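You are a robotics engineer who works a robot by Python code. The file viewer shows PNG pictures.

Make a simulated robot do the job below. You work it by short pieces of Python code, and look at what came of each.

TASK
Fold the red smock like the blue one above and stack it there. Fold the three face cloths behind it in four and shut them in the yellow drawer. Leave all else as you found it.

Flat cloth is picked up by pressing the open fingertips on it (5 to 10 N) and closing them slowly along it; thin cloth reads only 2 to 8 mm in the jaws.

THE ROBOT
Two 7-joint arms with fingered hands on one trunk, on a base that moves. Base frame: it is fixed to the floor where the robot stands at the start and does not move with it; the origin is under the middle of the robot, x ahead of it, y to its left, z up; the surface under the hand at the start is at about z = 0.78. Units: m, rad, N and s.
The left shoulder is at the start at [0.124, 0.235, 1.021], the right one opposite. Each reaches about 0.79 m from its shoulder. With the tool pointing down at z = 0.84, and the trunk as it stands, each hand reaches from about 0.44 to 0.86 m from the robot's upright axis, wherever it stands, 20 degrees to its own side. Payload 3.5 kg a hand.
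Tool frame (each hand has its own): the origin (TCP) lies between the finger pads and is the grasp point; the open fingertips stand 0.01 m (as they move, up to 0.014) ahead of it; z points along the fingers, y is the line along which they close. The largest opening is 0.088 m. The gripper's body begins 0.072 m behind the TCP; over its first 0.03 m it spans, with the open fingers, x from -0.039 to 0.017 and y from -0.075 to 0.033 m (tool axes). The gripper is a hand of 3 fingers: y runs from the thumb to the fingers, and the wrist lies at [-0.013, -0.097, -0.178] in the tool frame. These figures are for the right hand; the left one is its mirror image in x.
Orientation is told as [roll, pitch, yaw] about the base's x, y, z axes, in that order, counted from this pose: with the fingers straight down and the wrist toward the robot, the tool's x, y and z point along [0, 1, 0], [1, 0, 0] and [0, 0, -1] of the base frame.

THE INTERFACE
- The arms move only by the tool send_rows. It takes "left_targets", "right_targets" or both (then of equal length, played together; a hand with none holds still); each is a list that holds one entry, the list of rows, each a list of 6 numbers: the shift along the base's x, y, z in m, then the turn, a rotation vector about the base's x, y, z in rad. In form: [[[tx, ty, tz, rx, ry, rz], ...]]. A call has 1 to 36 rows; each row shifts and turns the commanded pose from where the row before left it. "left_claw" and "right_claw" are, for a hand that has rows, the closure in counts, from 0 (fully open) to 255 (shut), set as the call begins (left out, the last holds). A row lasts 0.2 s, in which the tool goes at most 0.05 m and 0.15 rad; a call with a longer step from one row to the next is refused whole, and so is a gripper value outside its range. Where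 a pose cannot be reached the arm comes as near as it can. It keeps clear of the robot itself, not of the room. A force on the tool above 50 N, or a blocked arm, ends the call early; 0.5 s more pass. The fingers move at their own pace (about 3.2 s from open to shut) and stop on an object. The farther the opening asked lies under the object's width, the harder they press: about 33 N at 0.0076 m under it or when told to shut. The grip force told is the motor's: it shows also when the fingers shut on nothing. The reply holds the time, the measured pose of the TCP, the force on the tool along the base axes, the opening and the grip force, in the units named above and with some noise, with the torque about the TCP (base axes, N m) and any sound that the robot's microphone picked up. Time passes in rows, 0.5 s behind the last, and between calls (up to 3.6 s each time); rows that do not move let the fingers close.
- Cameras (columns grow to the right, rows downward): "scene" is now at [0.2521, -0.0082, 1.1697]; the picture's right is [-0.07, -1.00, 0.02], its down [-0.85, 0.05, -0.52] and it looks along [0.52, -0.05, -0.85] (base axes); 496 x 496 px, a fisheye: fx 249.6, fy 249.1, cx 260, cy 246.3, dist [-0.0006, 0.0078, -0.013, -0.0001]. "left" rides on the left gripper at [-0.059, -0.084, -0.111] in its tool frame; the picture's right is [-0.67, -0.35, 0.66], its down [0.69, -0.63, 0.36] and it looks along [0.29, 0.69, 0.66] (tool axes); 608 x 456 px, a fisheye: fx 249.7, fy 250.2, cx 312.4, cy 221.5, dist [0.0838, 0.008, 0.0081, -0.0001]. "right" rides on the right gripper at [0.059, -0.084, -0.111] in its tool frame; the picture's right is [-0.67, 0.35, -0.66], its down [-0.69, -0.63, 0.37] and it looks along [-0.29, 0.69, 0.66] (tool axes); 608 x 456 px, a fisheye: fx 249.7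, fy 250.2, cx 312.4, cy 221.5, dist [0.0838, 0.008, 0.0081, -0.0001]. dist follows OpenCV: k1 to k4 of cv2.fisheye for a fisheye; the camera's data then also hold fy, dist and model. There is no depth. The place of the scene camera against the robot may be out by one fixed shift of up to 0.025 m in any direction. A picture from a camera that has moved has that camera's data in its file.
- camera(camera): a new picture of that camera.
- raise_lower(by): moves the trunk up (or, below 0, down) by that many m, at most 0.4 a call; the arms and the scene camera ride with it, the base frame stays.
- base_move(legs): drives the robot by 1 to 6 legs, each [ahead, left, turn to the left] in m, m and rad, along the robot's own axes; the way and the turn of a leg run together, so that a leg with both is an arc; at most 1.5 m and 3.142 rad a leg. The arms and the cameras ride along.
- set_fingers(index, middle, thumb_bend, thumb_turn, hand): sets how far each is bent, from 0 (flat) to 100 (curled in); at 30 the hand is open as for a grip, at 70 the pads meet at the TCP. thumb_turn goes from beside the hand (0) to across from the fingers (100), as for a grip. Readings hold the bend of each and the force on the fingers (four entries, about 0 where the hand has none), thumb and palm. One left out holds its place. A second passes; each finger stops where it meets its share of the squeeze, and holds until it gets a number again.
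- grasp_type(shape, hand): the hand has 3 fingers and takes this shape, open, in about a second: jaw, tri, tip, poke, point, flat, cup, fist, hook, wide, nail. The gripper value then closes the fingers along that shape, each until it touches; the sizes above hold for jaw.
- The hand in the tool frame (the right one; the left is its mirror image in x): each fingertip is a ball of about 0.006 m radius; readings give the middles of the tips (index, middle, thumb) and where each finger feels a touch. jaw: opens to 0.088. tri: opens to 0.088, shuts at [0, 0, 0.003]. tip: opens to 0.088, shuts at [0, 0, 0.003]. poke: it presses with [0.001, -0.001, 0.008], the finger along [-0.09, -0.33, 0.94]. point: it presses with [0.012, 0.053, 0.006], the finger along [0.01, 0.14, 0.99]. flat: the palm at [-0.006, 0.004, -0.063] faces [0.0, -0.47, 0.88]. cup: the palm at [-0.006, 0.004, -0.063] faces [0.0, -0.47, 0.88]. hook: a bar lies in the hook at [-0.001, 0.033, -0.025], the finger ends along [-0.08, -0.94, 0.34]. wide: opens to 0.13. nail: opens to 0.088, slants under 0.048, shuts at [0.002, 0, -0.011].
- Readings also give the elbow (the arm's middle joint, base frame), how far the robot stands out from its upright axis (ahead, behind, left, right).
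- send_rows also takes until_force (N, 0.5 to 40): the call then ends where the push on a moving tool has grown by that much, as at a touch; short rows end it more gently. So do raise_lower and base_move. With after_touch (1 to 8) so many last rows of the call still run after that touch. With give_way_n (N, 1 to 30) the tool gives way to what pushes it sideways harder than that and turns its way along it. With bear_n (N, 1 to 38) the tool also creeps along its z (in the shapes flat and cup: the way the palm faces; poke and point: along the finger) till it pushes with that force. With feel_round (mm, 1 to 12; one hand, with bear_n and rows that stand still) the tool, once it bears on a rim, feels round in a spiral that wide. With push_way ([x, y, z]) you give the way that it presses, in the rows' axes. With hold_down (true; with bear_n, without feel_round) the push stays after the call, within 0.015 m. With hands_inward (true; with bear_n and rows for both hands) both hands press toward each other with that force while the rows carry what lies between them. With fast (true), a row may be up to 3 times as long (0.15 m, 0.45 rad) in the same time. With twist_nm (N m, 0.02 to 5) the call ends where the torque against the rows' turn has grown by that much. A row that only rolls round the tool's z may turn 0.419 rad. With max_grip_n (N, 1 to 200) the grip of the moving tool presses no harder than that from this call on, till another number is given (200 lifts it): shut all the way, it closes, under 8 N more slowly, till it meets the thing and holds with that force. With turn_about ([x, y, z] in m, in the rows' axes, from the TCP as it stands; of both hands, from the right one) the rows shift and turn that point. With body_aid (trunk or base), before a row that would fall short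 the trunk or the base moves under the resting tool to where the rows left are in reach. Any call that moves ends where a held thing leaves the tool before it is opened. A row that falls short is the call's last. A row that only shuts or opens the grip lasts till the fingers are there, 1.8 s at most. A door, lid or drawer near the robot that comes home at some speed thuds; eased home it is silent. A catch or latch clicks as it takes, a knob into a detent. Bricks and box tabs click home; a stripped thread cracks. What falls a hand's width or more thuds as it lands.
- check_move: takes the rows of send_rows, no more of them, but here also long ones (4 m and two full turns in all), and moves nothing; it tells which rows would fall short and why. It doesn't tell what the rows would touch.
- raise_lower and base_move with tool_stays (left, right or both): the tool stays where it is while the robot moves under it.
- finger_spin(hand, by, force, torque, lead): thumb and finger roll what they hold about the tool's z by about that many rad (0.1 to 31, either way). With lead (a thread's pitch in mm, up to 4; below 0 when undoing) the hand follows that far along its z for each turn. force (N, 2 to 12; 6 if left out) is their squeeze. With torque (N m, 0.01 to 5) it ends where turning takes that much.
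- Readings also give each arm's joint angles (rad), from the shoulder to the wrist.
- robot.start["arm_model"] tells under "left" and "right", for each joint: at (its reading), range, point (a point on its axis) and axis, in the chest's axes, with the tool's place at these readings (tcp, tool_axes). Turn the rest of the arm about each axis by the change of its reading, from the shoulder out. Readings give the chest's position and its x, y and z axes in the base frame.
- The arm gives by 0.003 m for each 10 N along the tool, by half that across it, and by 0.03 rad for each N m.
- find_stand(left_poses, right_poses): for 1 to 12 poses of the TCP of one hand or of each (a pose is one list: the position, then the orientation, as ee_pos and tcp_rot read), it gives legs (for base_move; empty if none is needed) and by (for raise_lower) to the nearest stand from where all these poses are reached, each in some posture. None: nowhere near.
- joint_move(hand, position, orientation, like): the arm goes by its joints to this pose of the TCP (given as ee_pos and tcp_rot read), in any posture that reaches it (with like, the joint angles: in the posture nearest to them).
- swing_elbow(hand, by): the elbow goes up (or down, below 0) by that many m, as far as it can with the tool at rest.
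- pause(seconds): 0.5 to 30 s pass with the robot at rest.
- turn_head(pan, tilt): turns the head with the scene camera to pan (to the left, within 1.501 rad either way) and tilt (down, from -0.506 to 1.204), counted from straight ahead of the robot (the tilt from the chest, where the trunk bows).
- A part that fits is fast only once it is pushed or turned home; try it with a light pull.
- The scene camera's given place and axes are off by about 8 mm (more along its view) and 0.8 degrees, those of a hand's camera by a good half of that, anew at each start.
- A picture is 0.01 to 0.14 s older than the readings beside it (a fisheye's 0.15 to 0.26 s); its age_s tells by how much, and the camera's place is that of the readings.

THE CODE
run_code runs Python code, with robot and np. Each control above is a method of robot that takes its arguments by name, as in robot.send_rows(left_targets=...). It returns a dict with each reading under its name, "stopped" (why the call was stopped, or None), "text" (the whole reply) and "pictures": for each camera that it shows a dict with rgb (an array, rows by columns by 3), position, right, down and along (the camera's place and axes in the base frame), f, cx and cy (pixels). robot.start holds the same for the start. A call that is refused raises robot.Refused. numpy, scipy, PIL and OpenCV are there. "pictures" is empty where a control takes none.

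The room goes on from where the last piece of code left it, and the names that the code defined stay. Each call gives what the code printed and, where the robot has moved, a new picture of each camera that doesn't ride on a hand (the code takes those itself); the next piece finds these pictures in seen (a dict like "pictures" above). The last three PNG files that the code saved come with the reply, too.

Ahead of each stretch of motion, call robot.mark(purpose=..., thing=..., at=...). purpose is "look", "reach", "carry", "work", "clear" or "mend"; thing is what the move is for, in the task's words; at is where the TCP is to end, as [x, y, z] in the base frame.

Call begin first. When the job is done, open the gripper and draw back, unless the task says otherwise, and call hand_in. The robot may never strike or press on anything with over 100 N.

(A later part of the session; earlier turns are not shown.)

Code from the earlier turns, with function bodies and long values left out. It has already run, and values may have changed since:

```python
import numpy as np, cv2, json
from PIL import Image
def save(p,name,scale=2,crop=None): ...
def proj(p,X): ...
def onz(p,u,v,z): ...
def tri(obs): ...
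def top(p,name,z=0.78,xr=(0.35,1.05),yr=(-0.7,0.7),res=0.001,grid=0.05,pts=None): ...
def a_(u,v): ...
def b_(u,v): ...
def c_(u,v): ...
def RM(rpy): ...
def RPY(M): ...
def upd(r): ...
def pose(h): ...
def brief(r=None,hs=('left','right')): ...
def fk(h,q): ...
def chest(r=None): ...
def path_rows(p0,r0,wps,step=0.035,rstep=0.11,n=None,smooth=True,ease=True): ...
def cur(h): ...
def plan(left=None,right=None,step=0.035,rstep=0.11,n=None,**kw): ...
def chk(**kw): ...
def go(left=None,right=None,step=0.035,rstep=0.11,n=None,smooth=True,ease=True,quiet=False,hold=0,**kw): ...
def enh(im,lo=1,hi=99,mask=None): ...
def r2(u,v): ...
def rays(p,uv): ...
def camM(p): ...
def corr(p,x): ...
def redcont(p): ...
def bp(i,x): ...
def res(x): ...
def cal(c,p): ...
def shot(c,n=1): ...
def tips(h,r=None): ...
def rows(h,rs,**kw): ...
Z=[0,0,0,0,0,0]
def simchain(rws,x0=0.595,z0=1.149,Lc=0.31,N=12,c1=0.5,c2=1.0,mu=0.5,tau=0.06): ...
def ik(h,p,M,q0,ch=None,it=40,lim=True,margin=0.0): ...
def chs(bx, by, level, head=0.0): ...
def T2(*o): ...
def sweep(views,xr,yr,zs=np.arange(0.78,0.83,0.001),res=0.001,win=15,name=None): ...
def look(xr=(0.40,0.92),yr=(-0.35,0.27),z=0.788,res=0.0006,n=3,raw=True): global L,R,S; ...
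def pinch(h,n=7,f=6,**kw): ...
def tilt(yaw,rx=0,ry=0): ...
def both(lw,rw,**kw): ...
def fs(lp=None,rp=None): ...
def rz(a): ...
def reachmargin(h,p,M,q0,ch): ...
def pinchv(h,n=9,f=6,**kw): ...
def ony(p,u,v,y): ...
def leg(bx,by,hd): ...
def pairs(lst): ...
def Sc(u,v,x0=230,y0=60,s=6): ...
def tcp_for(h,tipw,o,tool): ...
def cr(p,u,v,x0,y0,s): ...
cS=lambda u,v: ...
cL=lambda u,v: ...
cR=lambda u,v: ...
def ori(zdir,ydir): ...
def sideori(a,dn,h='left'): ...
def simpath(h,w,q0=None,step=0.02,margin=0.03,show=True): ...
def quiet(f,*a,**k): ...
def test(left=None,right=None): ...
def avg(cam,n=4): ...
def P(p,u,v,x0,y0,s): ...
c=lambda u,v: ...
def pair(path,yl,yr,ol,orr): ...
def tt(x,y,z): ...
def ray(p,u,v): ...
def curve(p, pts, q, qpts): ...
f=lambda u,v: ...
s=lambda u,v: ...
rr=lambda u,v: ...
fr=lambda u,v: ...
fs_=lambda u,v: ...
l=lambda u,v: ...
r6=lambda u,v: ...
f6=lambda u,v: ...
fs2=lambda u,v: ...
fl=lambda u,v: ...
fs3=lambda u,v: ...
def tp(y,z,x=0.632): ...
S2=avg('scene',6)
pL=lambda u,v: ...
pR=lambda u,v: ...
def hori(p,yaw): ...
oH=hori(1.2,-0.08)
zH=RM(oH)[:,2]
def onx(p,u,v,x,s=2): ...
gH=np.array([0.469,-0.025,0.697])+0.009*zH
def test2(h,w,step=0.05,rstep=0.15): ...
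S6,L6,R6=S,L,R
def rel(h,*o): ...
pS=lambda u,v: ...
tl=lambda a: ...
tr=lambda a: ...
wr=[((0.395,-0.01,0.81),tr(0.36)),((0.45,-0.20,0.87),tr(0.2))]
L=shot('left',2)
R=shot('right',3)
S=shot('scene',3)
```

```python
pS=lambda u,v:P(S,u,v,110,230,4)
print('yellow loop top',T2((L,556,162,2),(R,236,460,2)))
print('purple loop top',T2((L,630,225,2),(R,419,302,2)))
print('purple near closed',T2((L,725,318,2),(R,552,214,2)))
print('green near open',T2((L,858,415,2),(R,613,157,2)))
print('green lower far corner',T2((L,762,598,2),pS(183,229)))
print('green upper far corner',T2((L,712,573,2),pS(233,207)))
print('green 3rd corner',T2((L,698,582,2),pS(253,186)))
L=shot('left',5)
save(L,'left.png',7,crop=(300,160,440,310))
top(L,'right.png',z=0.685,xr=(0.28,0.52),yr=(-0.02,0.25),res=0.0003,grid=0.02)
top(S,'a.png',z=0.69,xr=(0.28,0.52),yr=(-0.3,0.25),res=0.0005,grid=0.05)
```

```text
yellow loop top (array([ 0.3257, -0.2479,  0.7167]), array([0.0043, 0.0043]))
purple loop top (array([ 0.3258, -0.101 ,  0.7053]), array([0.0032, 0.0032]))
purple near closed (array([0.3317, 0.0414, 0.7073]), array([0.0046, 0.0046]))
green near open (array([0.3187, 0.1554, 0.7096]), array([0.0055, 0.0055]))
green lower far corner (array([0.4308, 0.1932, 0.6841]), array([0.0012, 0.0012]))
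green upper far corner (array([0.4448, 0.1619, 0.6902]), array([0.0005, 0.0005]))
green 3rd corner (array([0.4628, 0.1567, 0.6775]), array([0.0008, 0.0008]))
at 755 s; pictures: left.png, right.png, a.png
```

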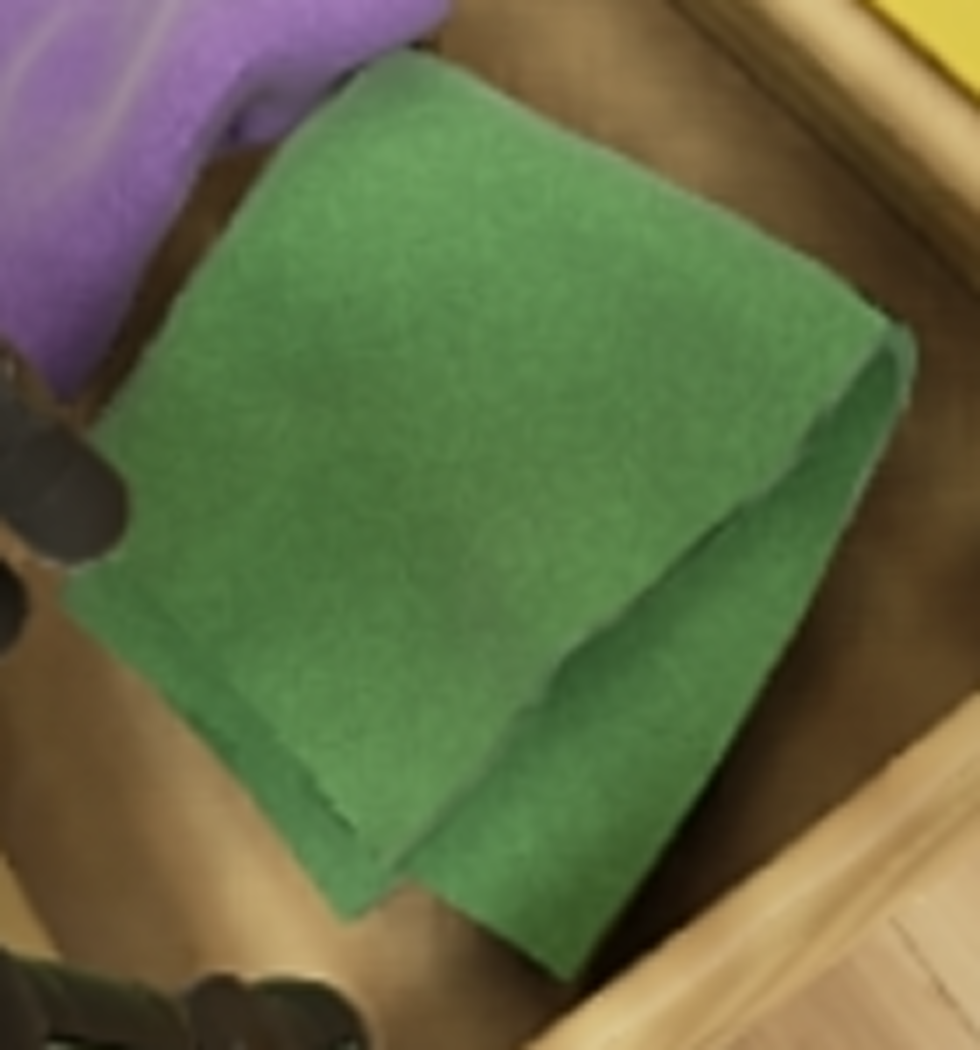

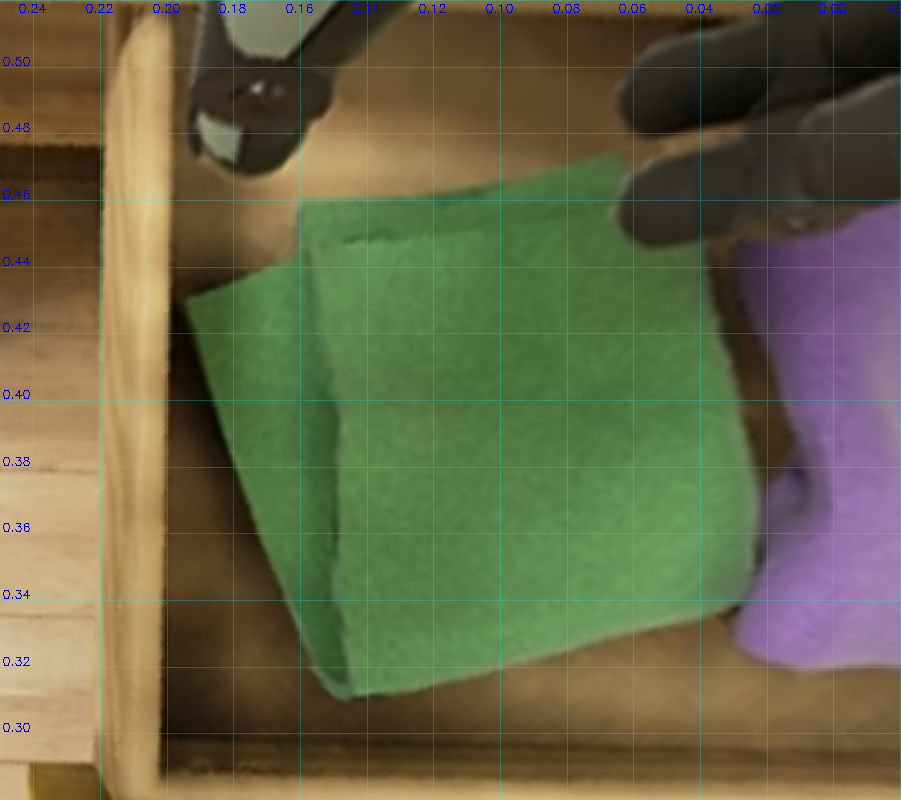

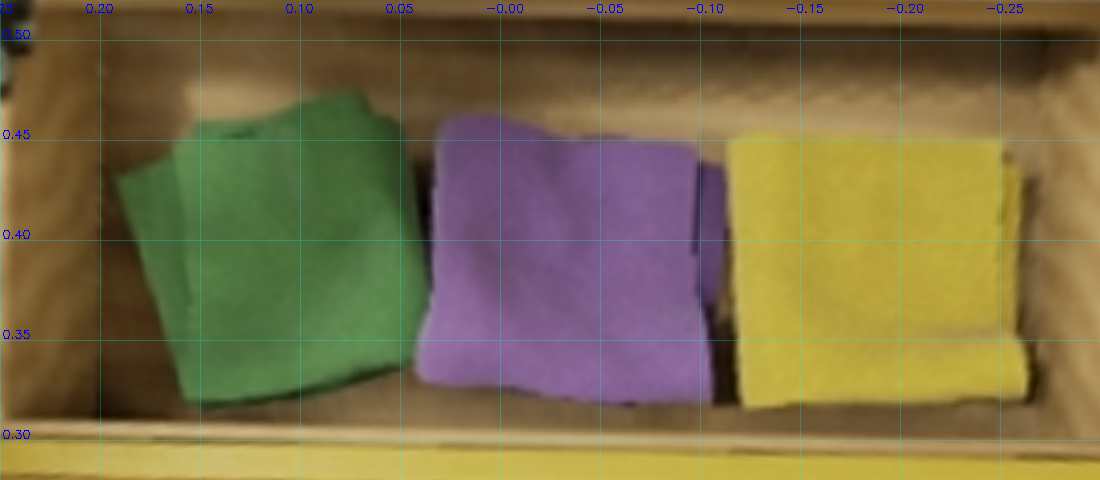

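```python
robot.mark(purpose='reach',thing='yellow drawer handle',at=[0.249,-0.024,0.694])
r=robot.base_move(legs=[leg(-0.222,-0.033,0.0)]);upd(r);brief()
gO=gH+np.array([-0.229,0.002,0]);preO=gO-0.04*zH
wl=[((0.205,0.09,0.81),hori(0.6,-0.6)),((0.205,0.0,0.735),hori(1.1,-0.15)),(preO,oH)]
test(left=wl+[(gO,oH)])
S=shot('scene',3);L=shot('left',2);save(S,'a.png',2);save(L,'left.png',2)
```

```text
t 756.7 stopped None base [-0.2246, -0.0353, 0.002] trunk [-0.129, 0.326]
  left [0.1947, 0.1866, 0.861] [0.007, 0.202, -1.571] F [0.1, 2.1, -1.0] w 0.0446 g 0.1 ff [0.0, 0.1, 0.0, 0.0, 0.0, 0.1] elb [0.025, 0.462, 1.118] q [1.728, 1.6, -1.47, 2.217, 2.3, -1.152, -0.393]
  right [0.2433, -0.2037, 0.8712] [-0.009, 0.206, 1.566] F [3.3, -0.6, 0.3] w 0.0432 g 0.0 ff [0.1, 0.0, 0.1, 0.0, 0.0, 0.0] elb [0.092, -0.494, 1.007] q [1.264, 1.176, -0.745, 2.012, 2.232, -1.67, 0.009]
  > stops so far: 1
left hand would fall short: row 10, 11, 18 (row 10: joint 4 at its end (1 is at the shoulder); short by 0.003 m and 0.035 rad; another posture of the arm reaches the last pose; with body_aid the robot looks for a place from which the rows are in reach)
left fingertips at the last pose, as now bent (base frame): [[0.262, -0.03, 0.718], [0.264, -0.015, 0.719], [0.241, -0.023, 0.664]]
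left elbow zmin 0.732 ymin 0.101 ymax 0.489 end [-0.169  0.181  0.734] err 0.0089 q [ 0.08 -0.02 -0.63  1.58  0.6   0.82 -1.22]
at 757 s; pictures: scene, a.png, left.png
```

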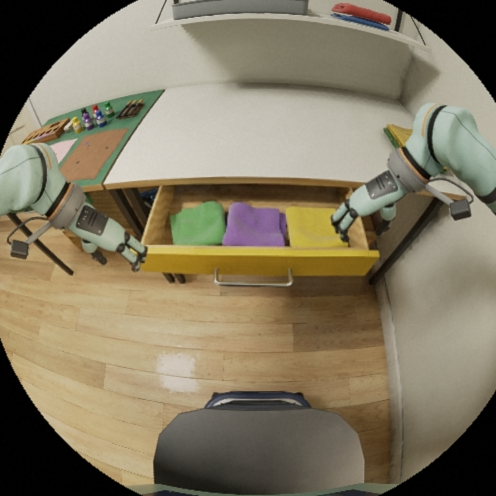

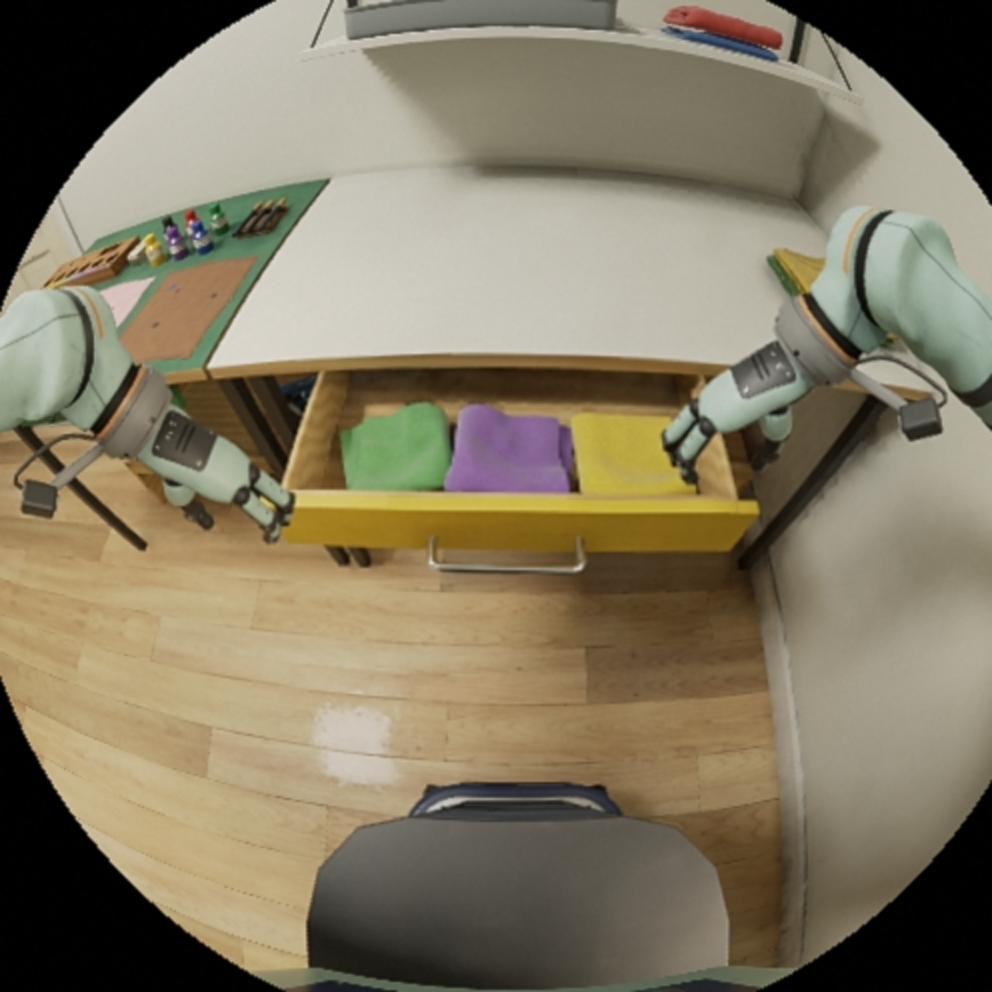

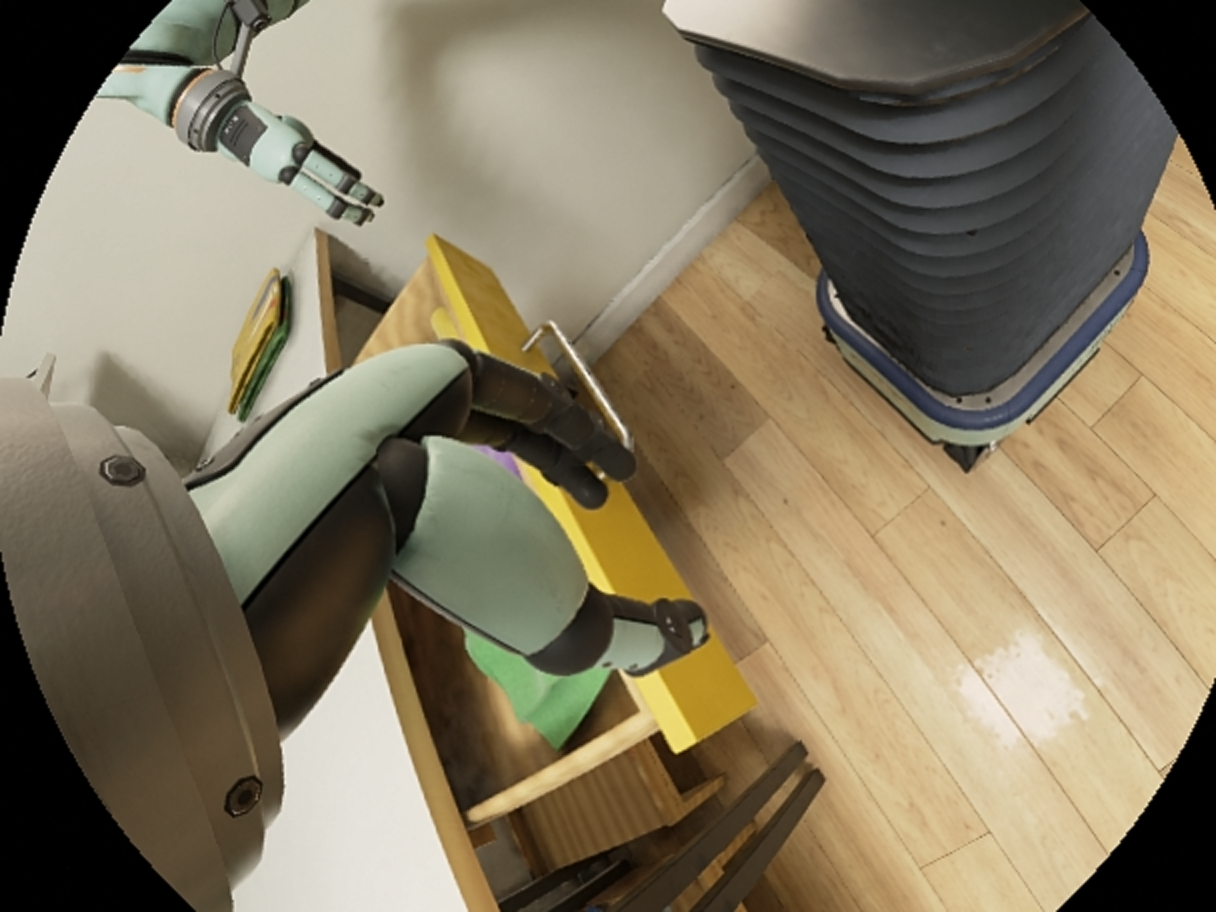

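```python
opts={'a':[((0.25,0.12,0.84),hori(0.15,-0.5)),((0.225,0.04,0.79),hori(0.65,-0.1)),((0.21,-0.012,0.73),hori(1.05,-0.08)),(preO,oH)],
'b':[((0.24,0.09,0.83),hori(0.2,-0.3)),((0.22,0.02,0.77),hori(0.75,-0.0)),(preO,oH)],
'c':[((0.24,0.10,0.83),hori(0.3,-0.6)),((0.222,0.03,0.785),hori(0.7,-0.25)),(preO,oH)]}
for k,w in opts.items():
    print(k);test(left=w+[(gO,oH)]);test2('left',w+[(gO,oH),(gO+[0.232,-0.002,0],oH)])
```

```text
a
every row is in reach
left fingertips at the last pose, as now bent (base frame): [[0.262, -0.03, 0.718], [0.263, -0.015, 0.719], [0.24, -0.023, 0.664]]
left elbow zmin 0.730 ymin 0.184 ymax 0.464 end [-0.15   0.202  0.731] err 0.0003 q [ 0.15  0.06 -0.72  1.59 -1.91 -0.92  2.28]
every row is in reach
left elbow zmin 0.730 ymin 0.137 ymax 0.464 end [0.067 0.137 0.804] err 0.0003 q [ 0.93 -0.04 -0.52  0.61 -1.87 -0.98  2.75]
b
every row is in reach
left fingertips at the last pose, as now bent (base frame): [[0.262, -0.03, 0.717], [0.264, -0.015, 0.718], [0.24, -0.023, 0.664]]
left elbow zmin 0.750 ymin 0.268 ymax 0.463 end [-0.031  0.268  0.752] err 0.0003 q [ 0.54  0.35 -1.22  1.6  -1.11 -1.56  2.32]
every row is in reach
left elbow zmin 0.750 ymin 0.157 ymax 0.463 end [0.096 0.157 0.825] err 0.0003 q [ 1.07  0.1  -1.13  0.62 -1.11 -1.23  2.77]
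c
every row is in reach
left fingertips at the last pose, as now bent (base frame): [[0.262, -0.03, 0.718], [0.263, -0.015, 0.718], [0.24, -0.023, 0.664]]
left elbow zmin 0.731 ymin 0.198 ymax 0.467 end [-0.154  0.198  0.731] err 0.0003 q [ 0.13  0.04 -0.7   1.59 -1.95 -0.9   2.29]
every row is in reach
left elbow zmin 0.730 ymin 0.136 ymax 0.467 end [0.065 0.136 0.803] err 0.0003 q [ 0.93 -0.05 -0.49  0.61 -1.91 -0.97  2.75]
at 757 s; pictures: scene
```

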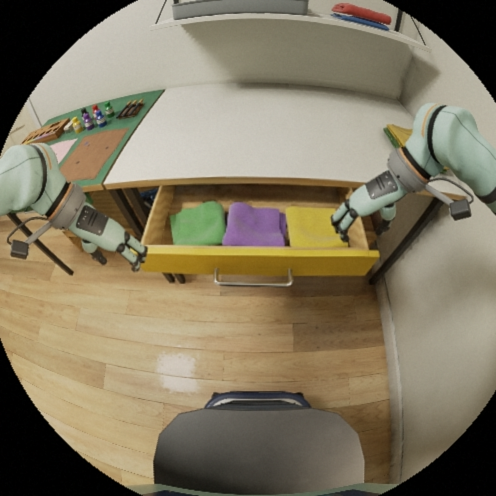

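```python
r=go(left=opts['b'],left_claw=140,hold=1)
L=shot('left',2);S=shot('scene',2);save(L,'left.png',2);save(S,'a.png',2);print(tips('left').round(3))
im=L['rgb'].copy()
for y in np.linspace(-0.105,0.035,8):
    u,v=proj(L,np.array([0.240,y,0.697]));cv2.circle(im,(int(round(u)),int(round(v))),1,(255,0,255),-1)
save({'rgb':im},'left.png',2)
```

```text
t 762.1 stopped None base [-0.2243, -0.0353, 0.002] trunk [-0.129, 0.326]
  left [0.2117, -0.0215, 0.7067] [0.004, -1.199, -0.082] F [1.5, -0.7, -3.0] w 0.0396 g 0.1 ff [0.1, 0.1, 0.0, 0.1, 0.0, 0.0] elb [0.031, 0.277, 0.7801] q [0.775, 0.429, -1.588, 1.747, -0.656, -2.075, 2.506]
  > left joints allow a turn about the tool's z of: [2.618, -0.698]
  > stops so far: 1
[[ 0.223 -0.028  0.729]
 [ 0.225 -0.013  0.73 ]
 [ 0.204 -0.021  0.681]]
at 762 s; pictures: scene, a.png, left.png
```

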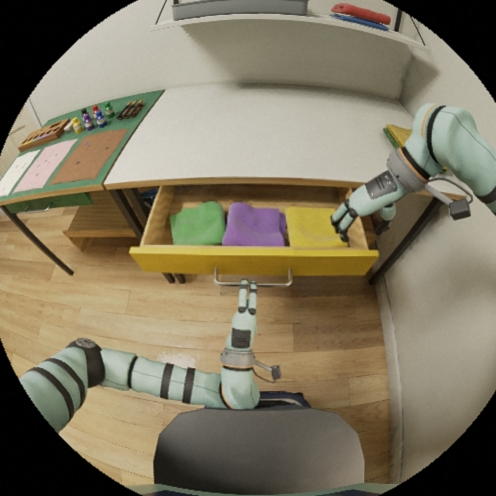

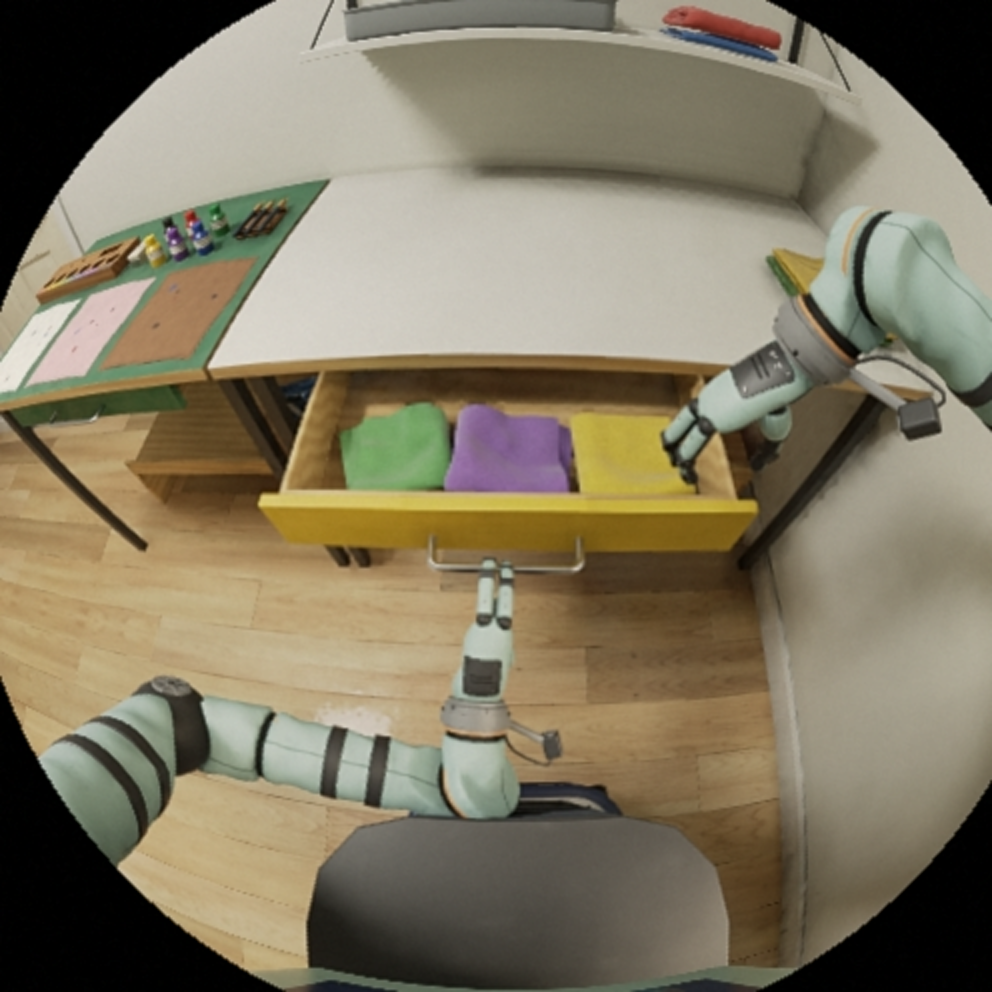

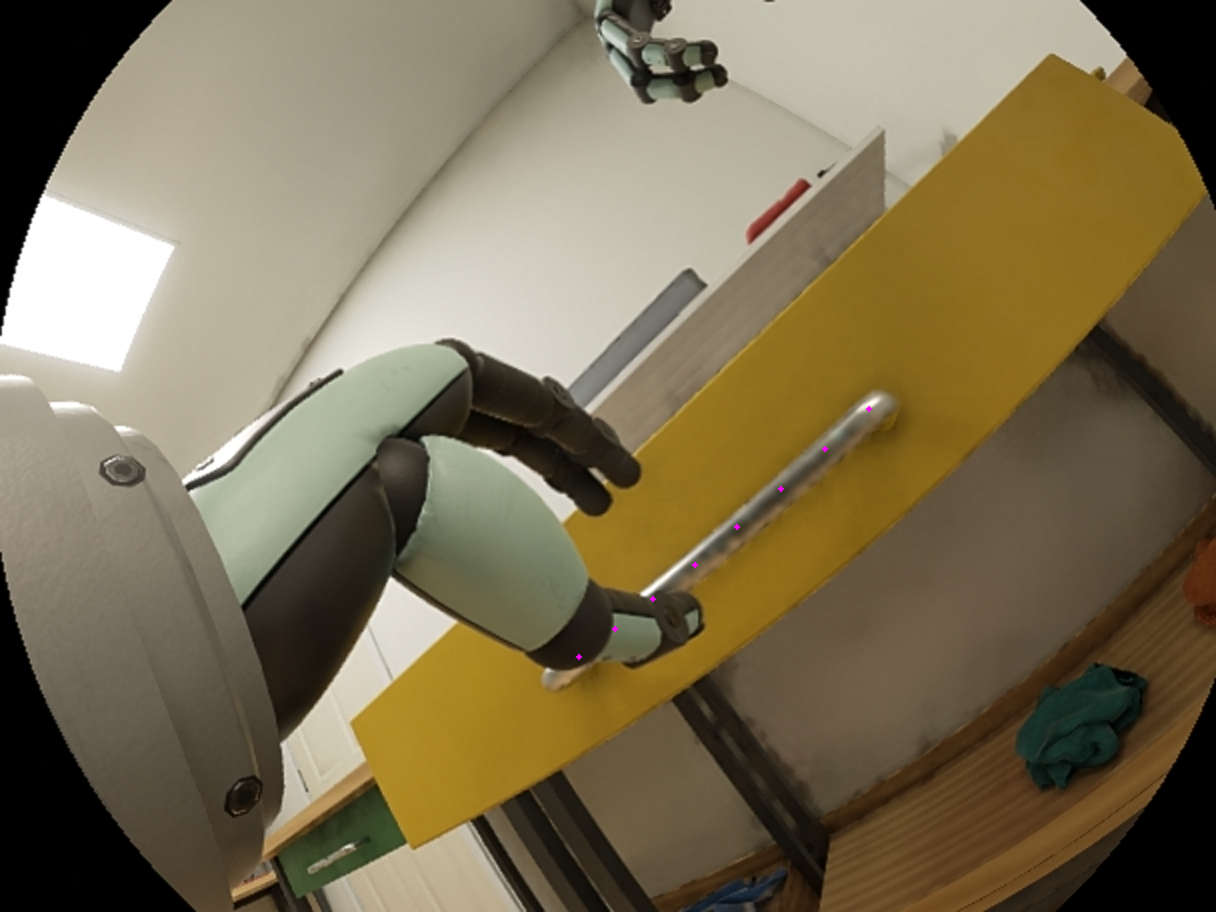

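```python
r=go(left=[(gO+[0,0,-0.002],oH)],step=0.02)
r=rows('left',[Z]*6,left_claw=255)
robot.mark(purpose='work',thing='yellow drawer',at=[0.478,-0.026,0.692])
r=rows('left',[[0.005,0,0,0,0,0],[0.009,0,0,0,0,0]]+[[0.012,-0.0001,0,0,0,0]]*14+[[0.009,0,0,0,0,0],[0.006,0,0,0,0,0]],give_way_n=8)
S=shot('scene',2);save(S,'a.png',2)
if not r['stopped']:
    r=rows('left',[[0.003,0,0,0,0,0]]*16,until_force=12,give_way_n=8)
print(r['left_fingertips']);print([l for l in r['text'].split('\n') if 'ound' in l or 'stop' in l])
L=shot('left',2);S=shot('scene',3);save(L,'left.png',2);save(S,'right.png',2)
```

```text
t 763.2 stopped None base [-0.2243, -0.0353, 0.002] trunk [-0.129, 0.326]
  left [0.249, -0.0234, 0.6928] [0.002, -1.197, -0.079] F [1.7, 0.7, -2.9] w 0.0396 g 0.1 ff [0.1, 0.0, 0.0, 0.1, 0.1, 0.0] elb [0.042, 0.268, 0.785] q [0.813, 0.41, -1.55, 1.623, -0.653, -1.984, 2.55]
  > left joints allow a turn about the tool's z of: [2.618, -0.873]
  > stops so far: 1
t 765.9 stopped None base [-0.2243, -0.0353, 0.002] trunk [-0.129, 0.326]
  left [0.2499, -0.0237, 0.6913] [-0.002, -1.197, -0.075] F [3.4, 0.2, -0.6] w 0.0 g 22.2 ff [9.2, 0.1, 0.2, 0.0, 26.0, 0.1] elb [0.042, 0.268, 0.784] q [0.813, 0.407, -1.55, 1.616, -0.654, -1.984, 2.553]
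  > left_mean force: [1.88, 1.19, -1.93]
  > left_touch: [[-0.0062, 0.0025, -0.01], -, [0.0, -0.0058, -0.0035]]
  > right_mean force: [1.12, 0.34, -1.03]
  > left joints allow a turn about the tool's z of: [2.618, -0.873]
  > stops so far: 1
t 770.0 stopped None base [-0.2243, -0.0353, 0.002] trunk [-0.129, 0.326]
  left [0.4459, -0.0261, 0.6907] [0.0, -1.215, -0.084] F [-1.6, -2.7, -2.2] w 0.0 g 22.0 ff [3.3, 0.0, 0.1, 0.0, 5.8, 0.0] elb [0.108, 0.197, 0.83] q [1.101, 0.243, -1.44, 0.922, -0.705, -1.508, 2.754]
  > left_touch: [[-0.0057, 0.0015, -0.0134], -, [-0.0008, -0.0085, -0.0155]]
  > left joints allow a turn about the tool's z of: [2.443, -0.524]
  > stops so far: 1
t 773.6 stopped None base [-0.2243, -0.0353, 0.002] trunk [-0.129, 0.326]
  left [0.4945, -0.0252, 0.6899] [0.002, -1.22, -0.077] F [0.0, 2.4, -9.5] w 0.0 g 22.2 ff [0.0, 0.0, 0.0, 0.0, 7.4, 0.0] elb [0.111, 0.136, 0.843] q [1.192, 0.058, -1.468, 0.461, -0.775, -1.349, 2.939]
  > left_touch: [-, -, [-0.0007, -0.0097, -0.0211]]
  > left joints allow a turn about the tool's z of: [2.443, 0.0]
  > heard: thud
  > stops so far: 1
[[-0.005, -0.0013, 0.0022], [0.0085, -0.0046, 0.0008], [0.0005, -0.0045, 0.0008]]
['stops so far: 1']
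at 774 s; pictures: scene, a.png, left.png, right.png
```

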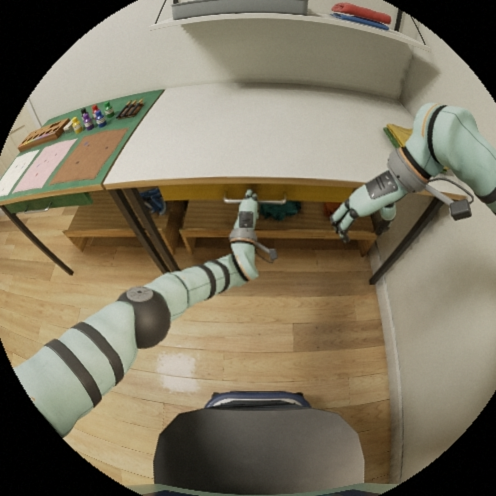

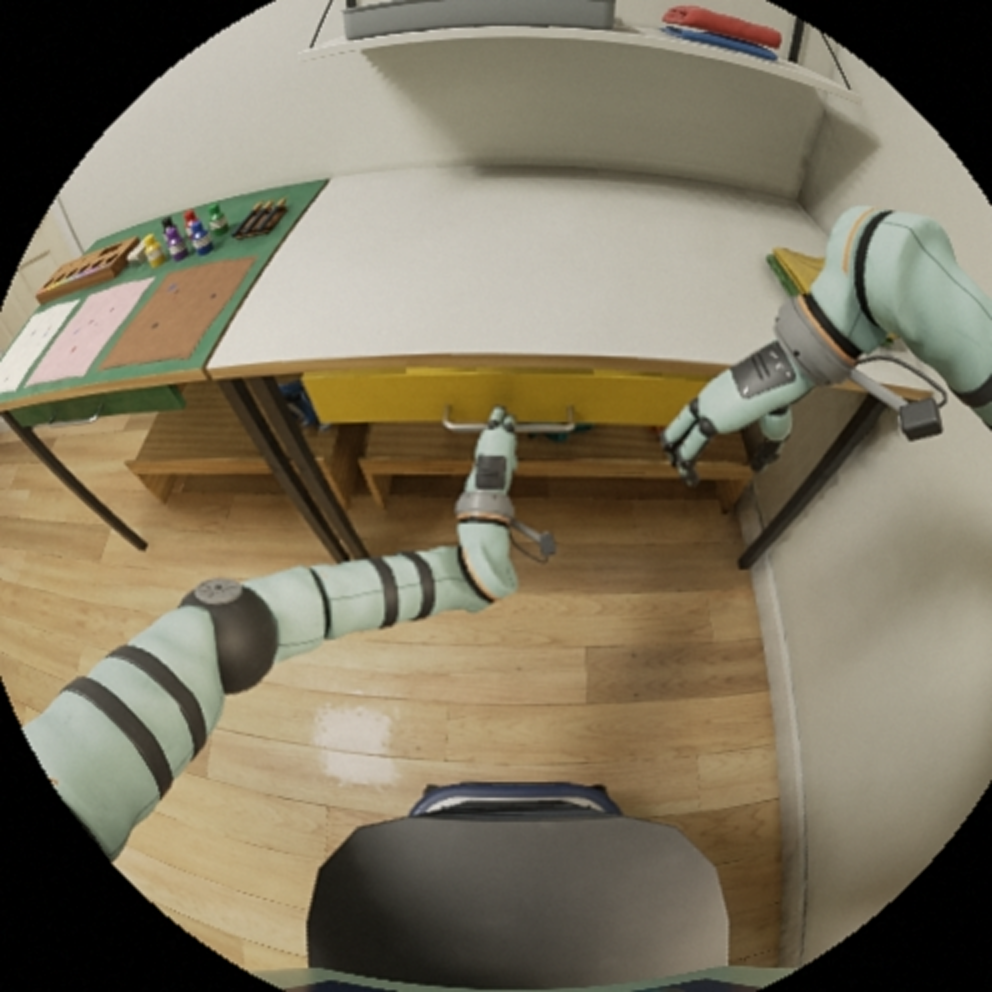

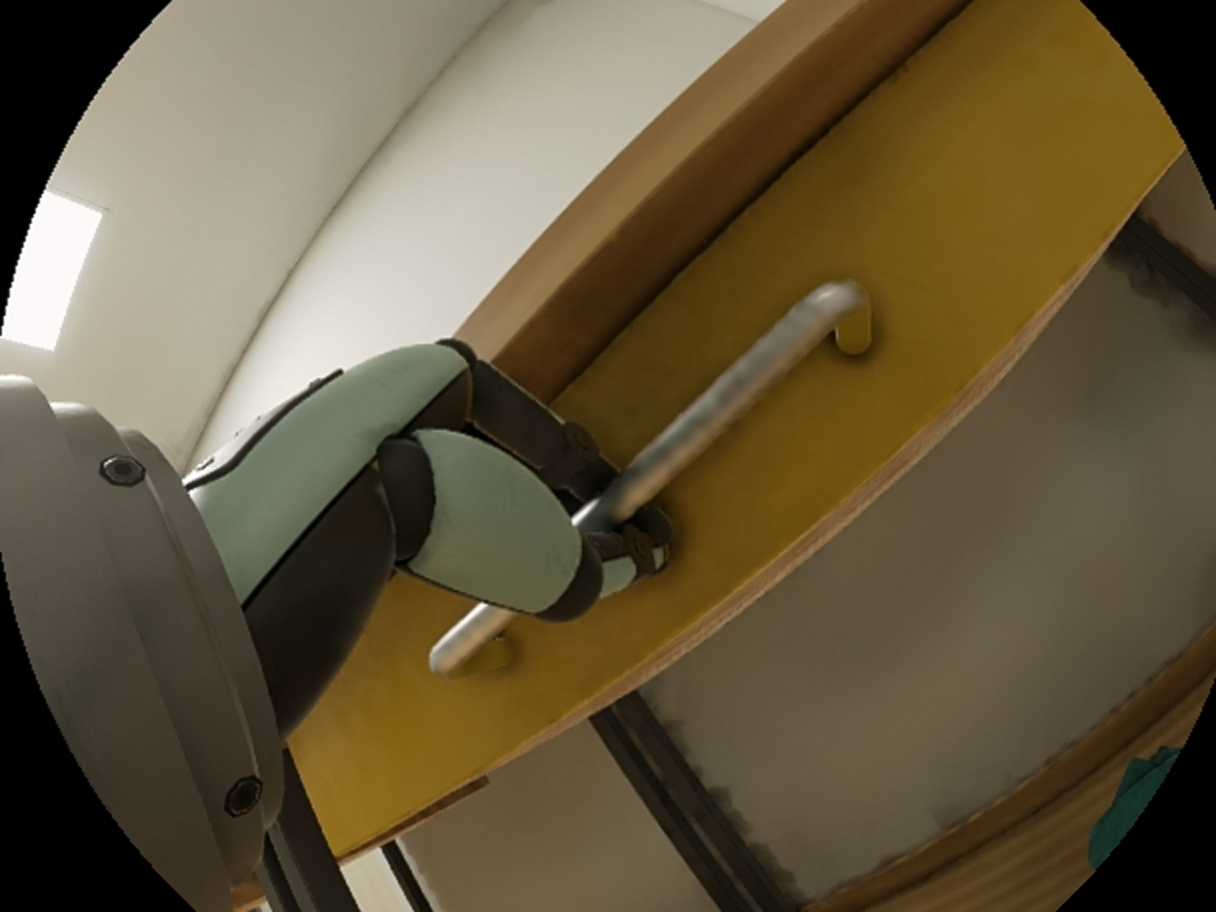

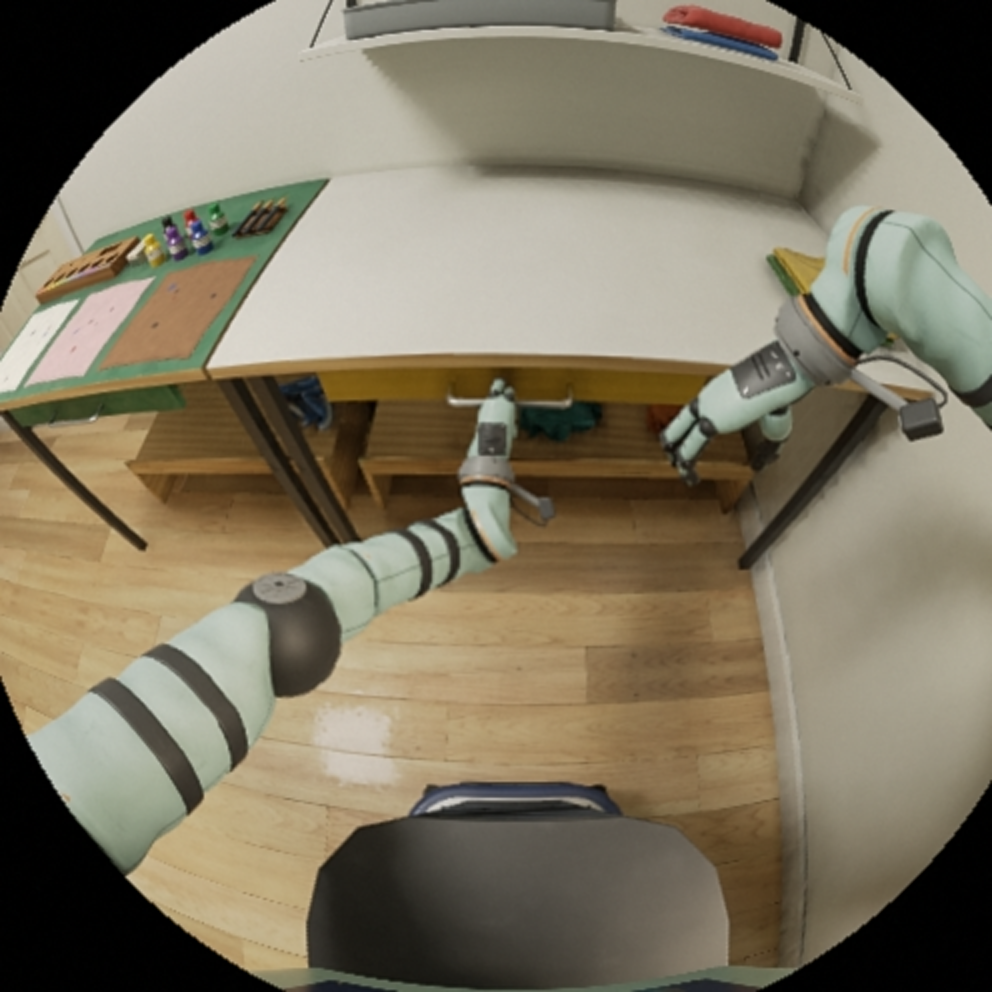

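```python
robot.mark(purpose='clear',thing='yellow drawer handle',at=[0.33,0.06,0.76])
r=rows('left',[[-0.002,0,0.0007,0,0,0]]*6,left_claw=125,max_grip_n=200)
print(tips('left').round(3))
p0,_=pose('left')
wl=[(p0-0.06*zH,oH),((0.33,0.06,0.76),hori(1.0,-0.08))]
test(left=wl)
r=go(left=wl,step=0.025,left_claw=60)
L=shot('left',3);S=shot('scene',4);R=shot('right',2);save(L,'left.png',2);save(S,'a.png',2);save(R,'right.png',2)
```

```text
t 776.0 stopped None base [-0.2243, -0.0353, 0.002] trunk [-0.129, 0.326]
  left [0.4812, -0.0244, 0.6956] [0.003, -1.215, -0.077] F [2.9, -1.6, -4.1] w 0.045 g 0.0 ff [0.0, 0.9, 0.1, 0.0, 0.0, 0.0] elb [0.115, 0.168, 0.84] q [1.162, 0.161, -1.435, 0.695, -0.74, -1.401, 2.824]
  > left_touch: [-, [0.0089, 0.0534, -0.03], -]
  > left joints allow a turn about the tool's z of: [2.443, -0.175]
  > stops so far: 1
[[ 0.493 -0.031  0.722]
 [ 0.494 -0.016  0.72 ]
 [ 0.472 -0.025  0.667]]
every row is in reach
left fingertips at the last pose, as now bent (base frame): [[0.348, 0.054, 0.784], [0.348, 0.068, 0.783], [0.316, 0.061, 0.735]]
left elbow zmin 0.832 ymin 0.179 ymax 0.359 end [0.071 0.359 0.854] err 0.0002 q [ 0.92  0.78 -1.33  1.96 -0.42 -1.64  2.29]
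t 779.1 stopped None base [-0.2243, -0.0353, 0.002] trunk [-0.129, 0.326]
  left [0.3305, 0.0602, 0.7608] [-0.014, -1.004, -0.075] F [1.6, -1.6, -1.5] w 0.0652 g 0.0 ff [0.0, 0.0, 0.0, 0.1, 0.1, 0.1] elb [0.071, 0.361, 0.856] q [0.92, 0.784, -1.333, 1.979, -0.419, -1.646, 2.3]
  > left joints allow a turn about the tool's z of: [2.443, -1.745]
  > stops so far: 1
at 779 s; pictures: scene, left.png, a.png, right.png
```

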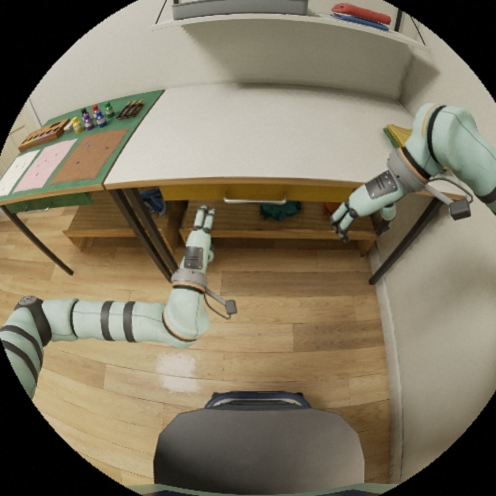

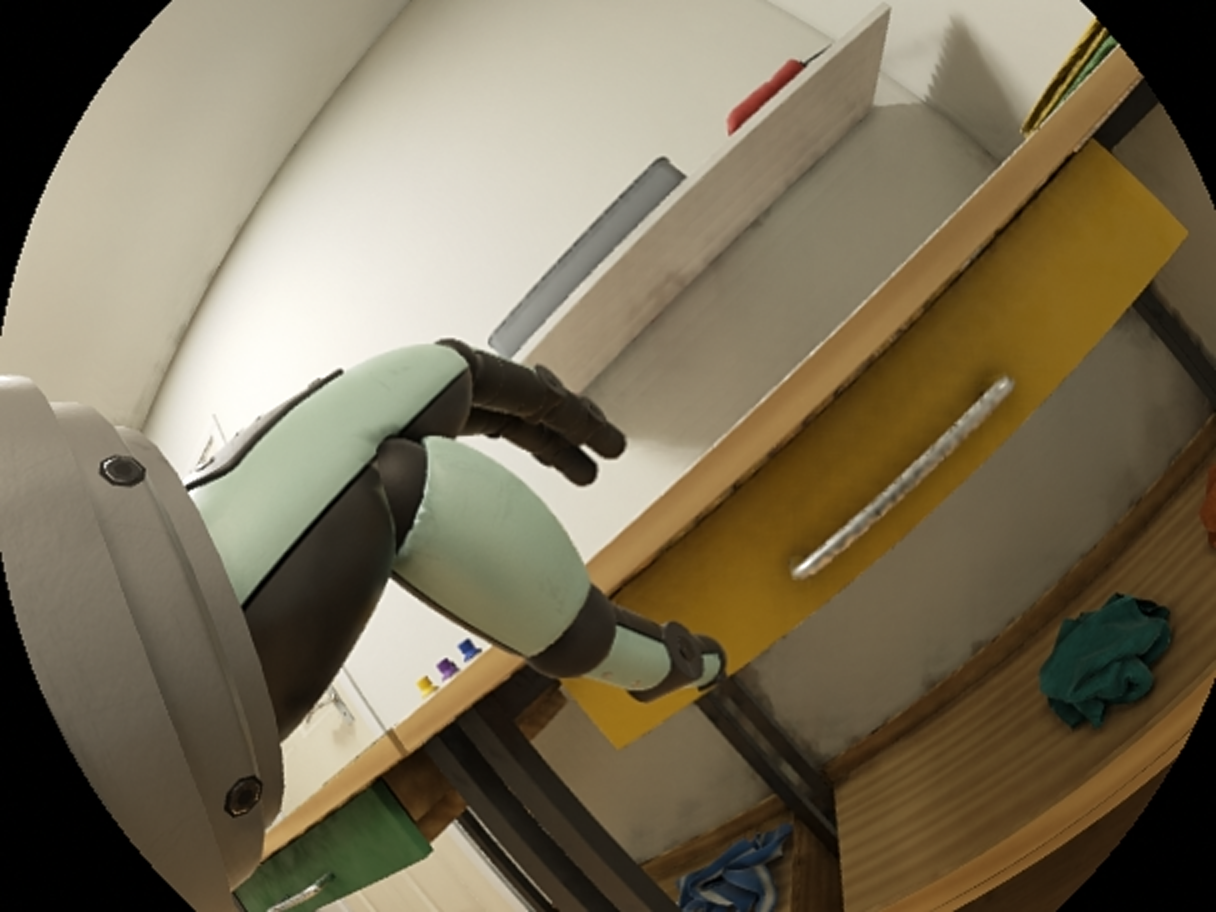

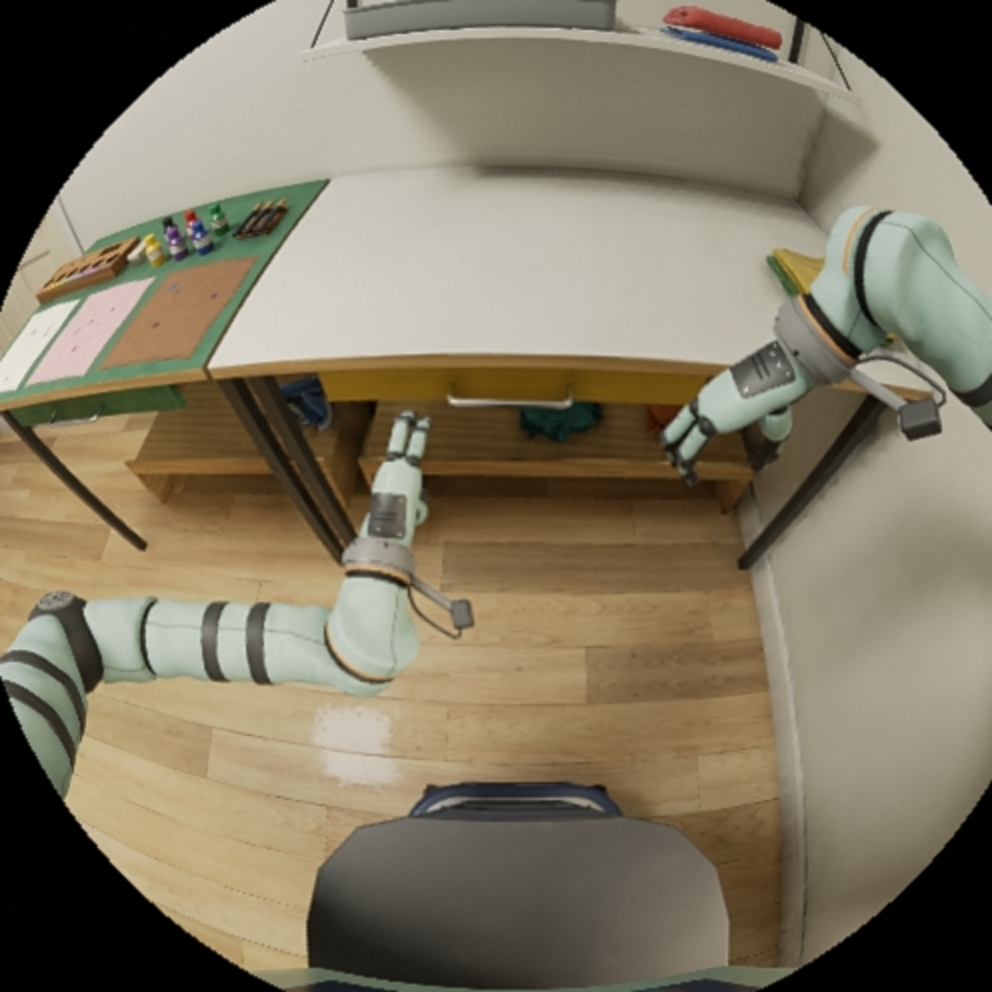

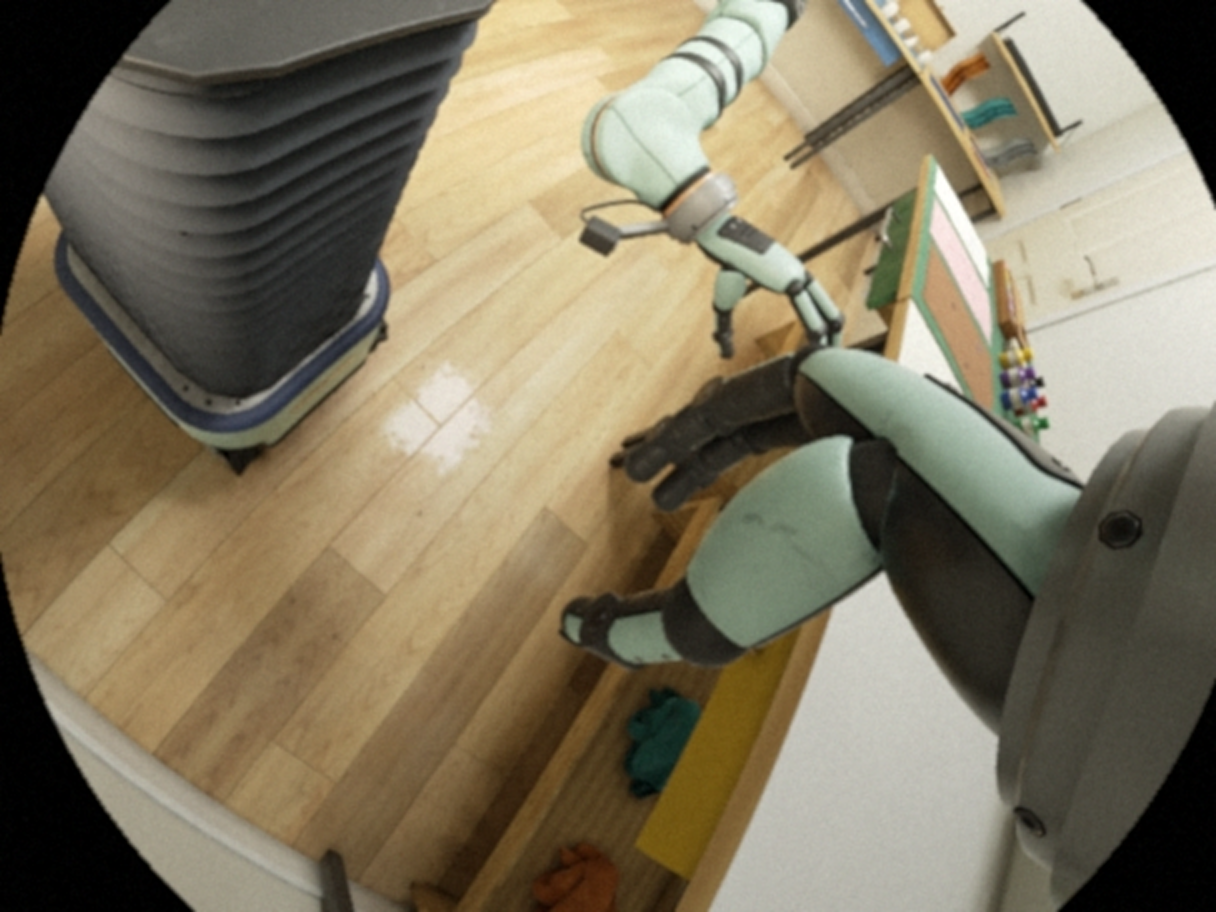

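```python
a=top(S2,None,z=0.697,xr=(0.42,0.62),yr=(-0.25,0.3),res=0.0005,grid=None)
b=top(S,None,z=0.697,xr=(0.42,0.62),yr=(-0.25,0.3),res=0.0005,grid=None)
Image.fromarray(np.vstack([a,b])).save('a.png')
for nm,im in(('before',a),('now',b)):
    pr=im[:,600:760].astype(float).mean((1,2))
    i=250+np.argmax(pr[250:350]);e=np.argmin(np.diff(im[:200,600:760,2].astype(float).mean(1)))
    print(nm,'bar x',round(0.62-i*0.0005,4),'table edge x',round(0.62-e*0.0005,4))
print('right bend',T2((L,1005,386,2),(S,567,403,2)),'left bend',T2((L,798,572,2),(S,453,402,2)))
save(S,'left.png',8,crop=(315,0,440,60))
save(S6,'right.png',8,crop=(330,0,460,70))
```

```text
before bar x 0.4725 table edge x 0.5685
now bar x 0.471 table edge x 0.5665
right bend (array([ 0.4723, -0.1124,  0.6938]), array([0.0012, 0.0012])) left bend (array([0.4734, 0.0423, 0.6962]), array([0.0023, 0.0023]))
at 779 s; pictures: a.png, left.png, right.png
```

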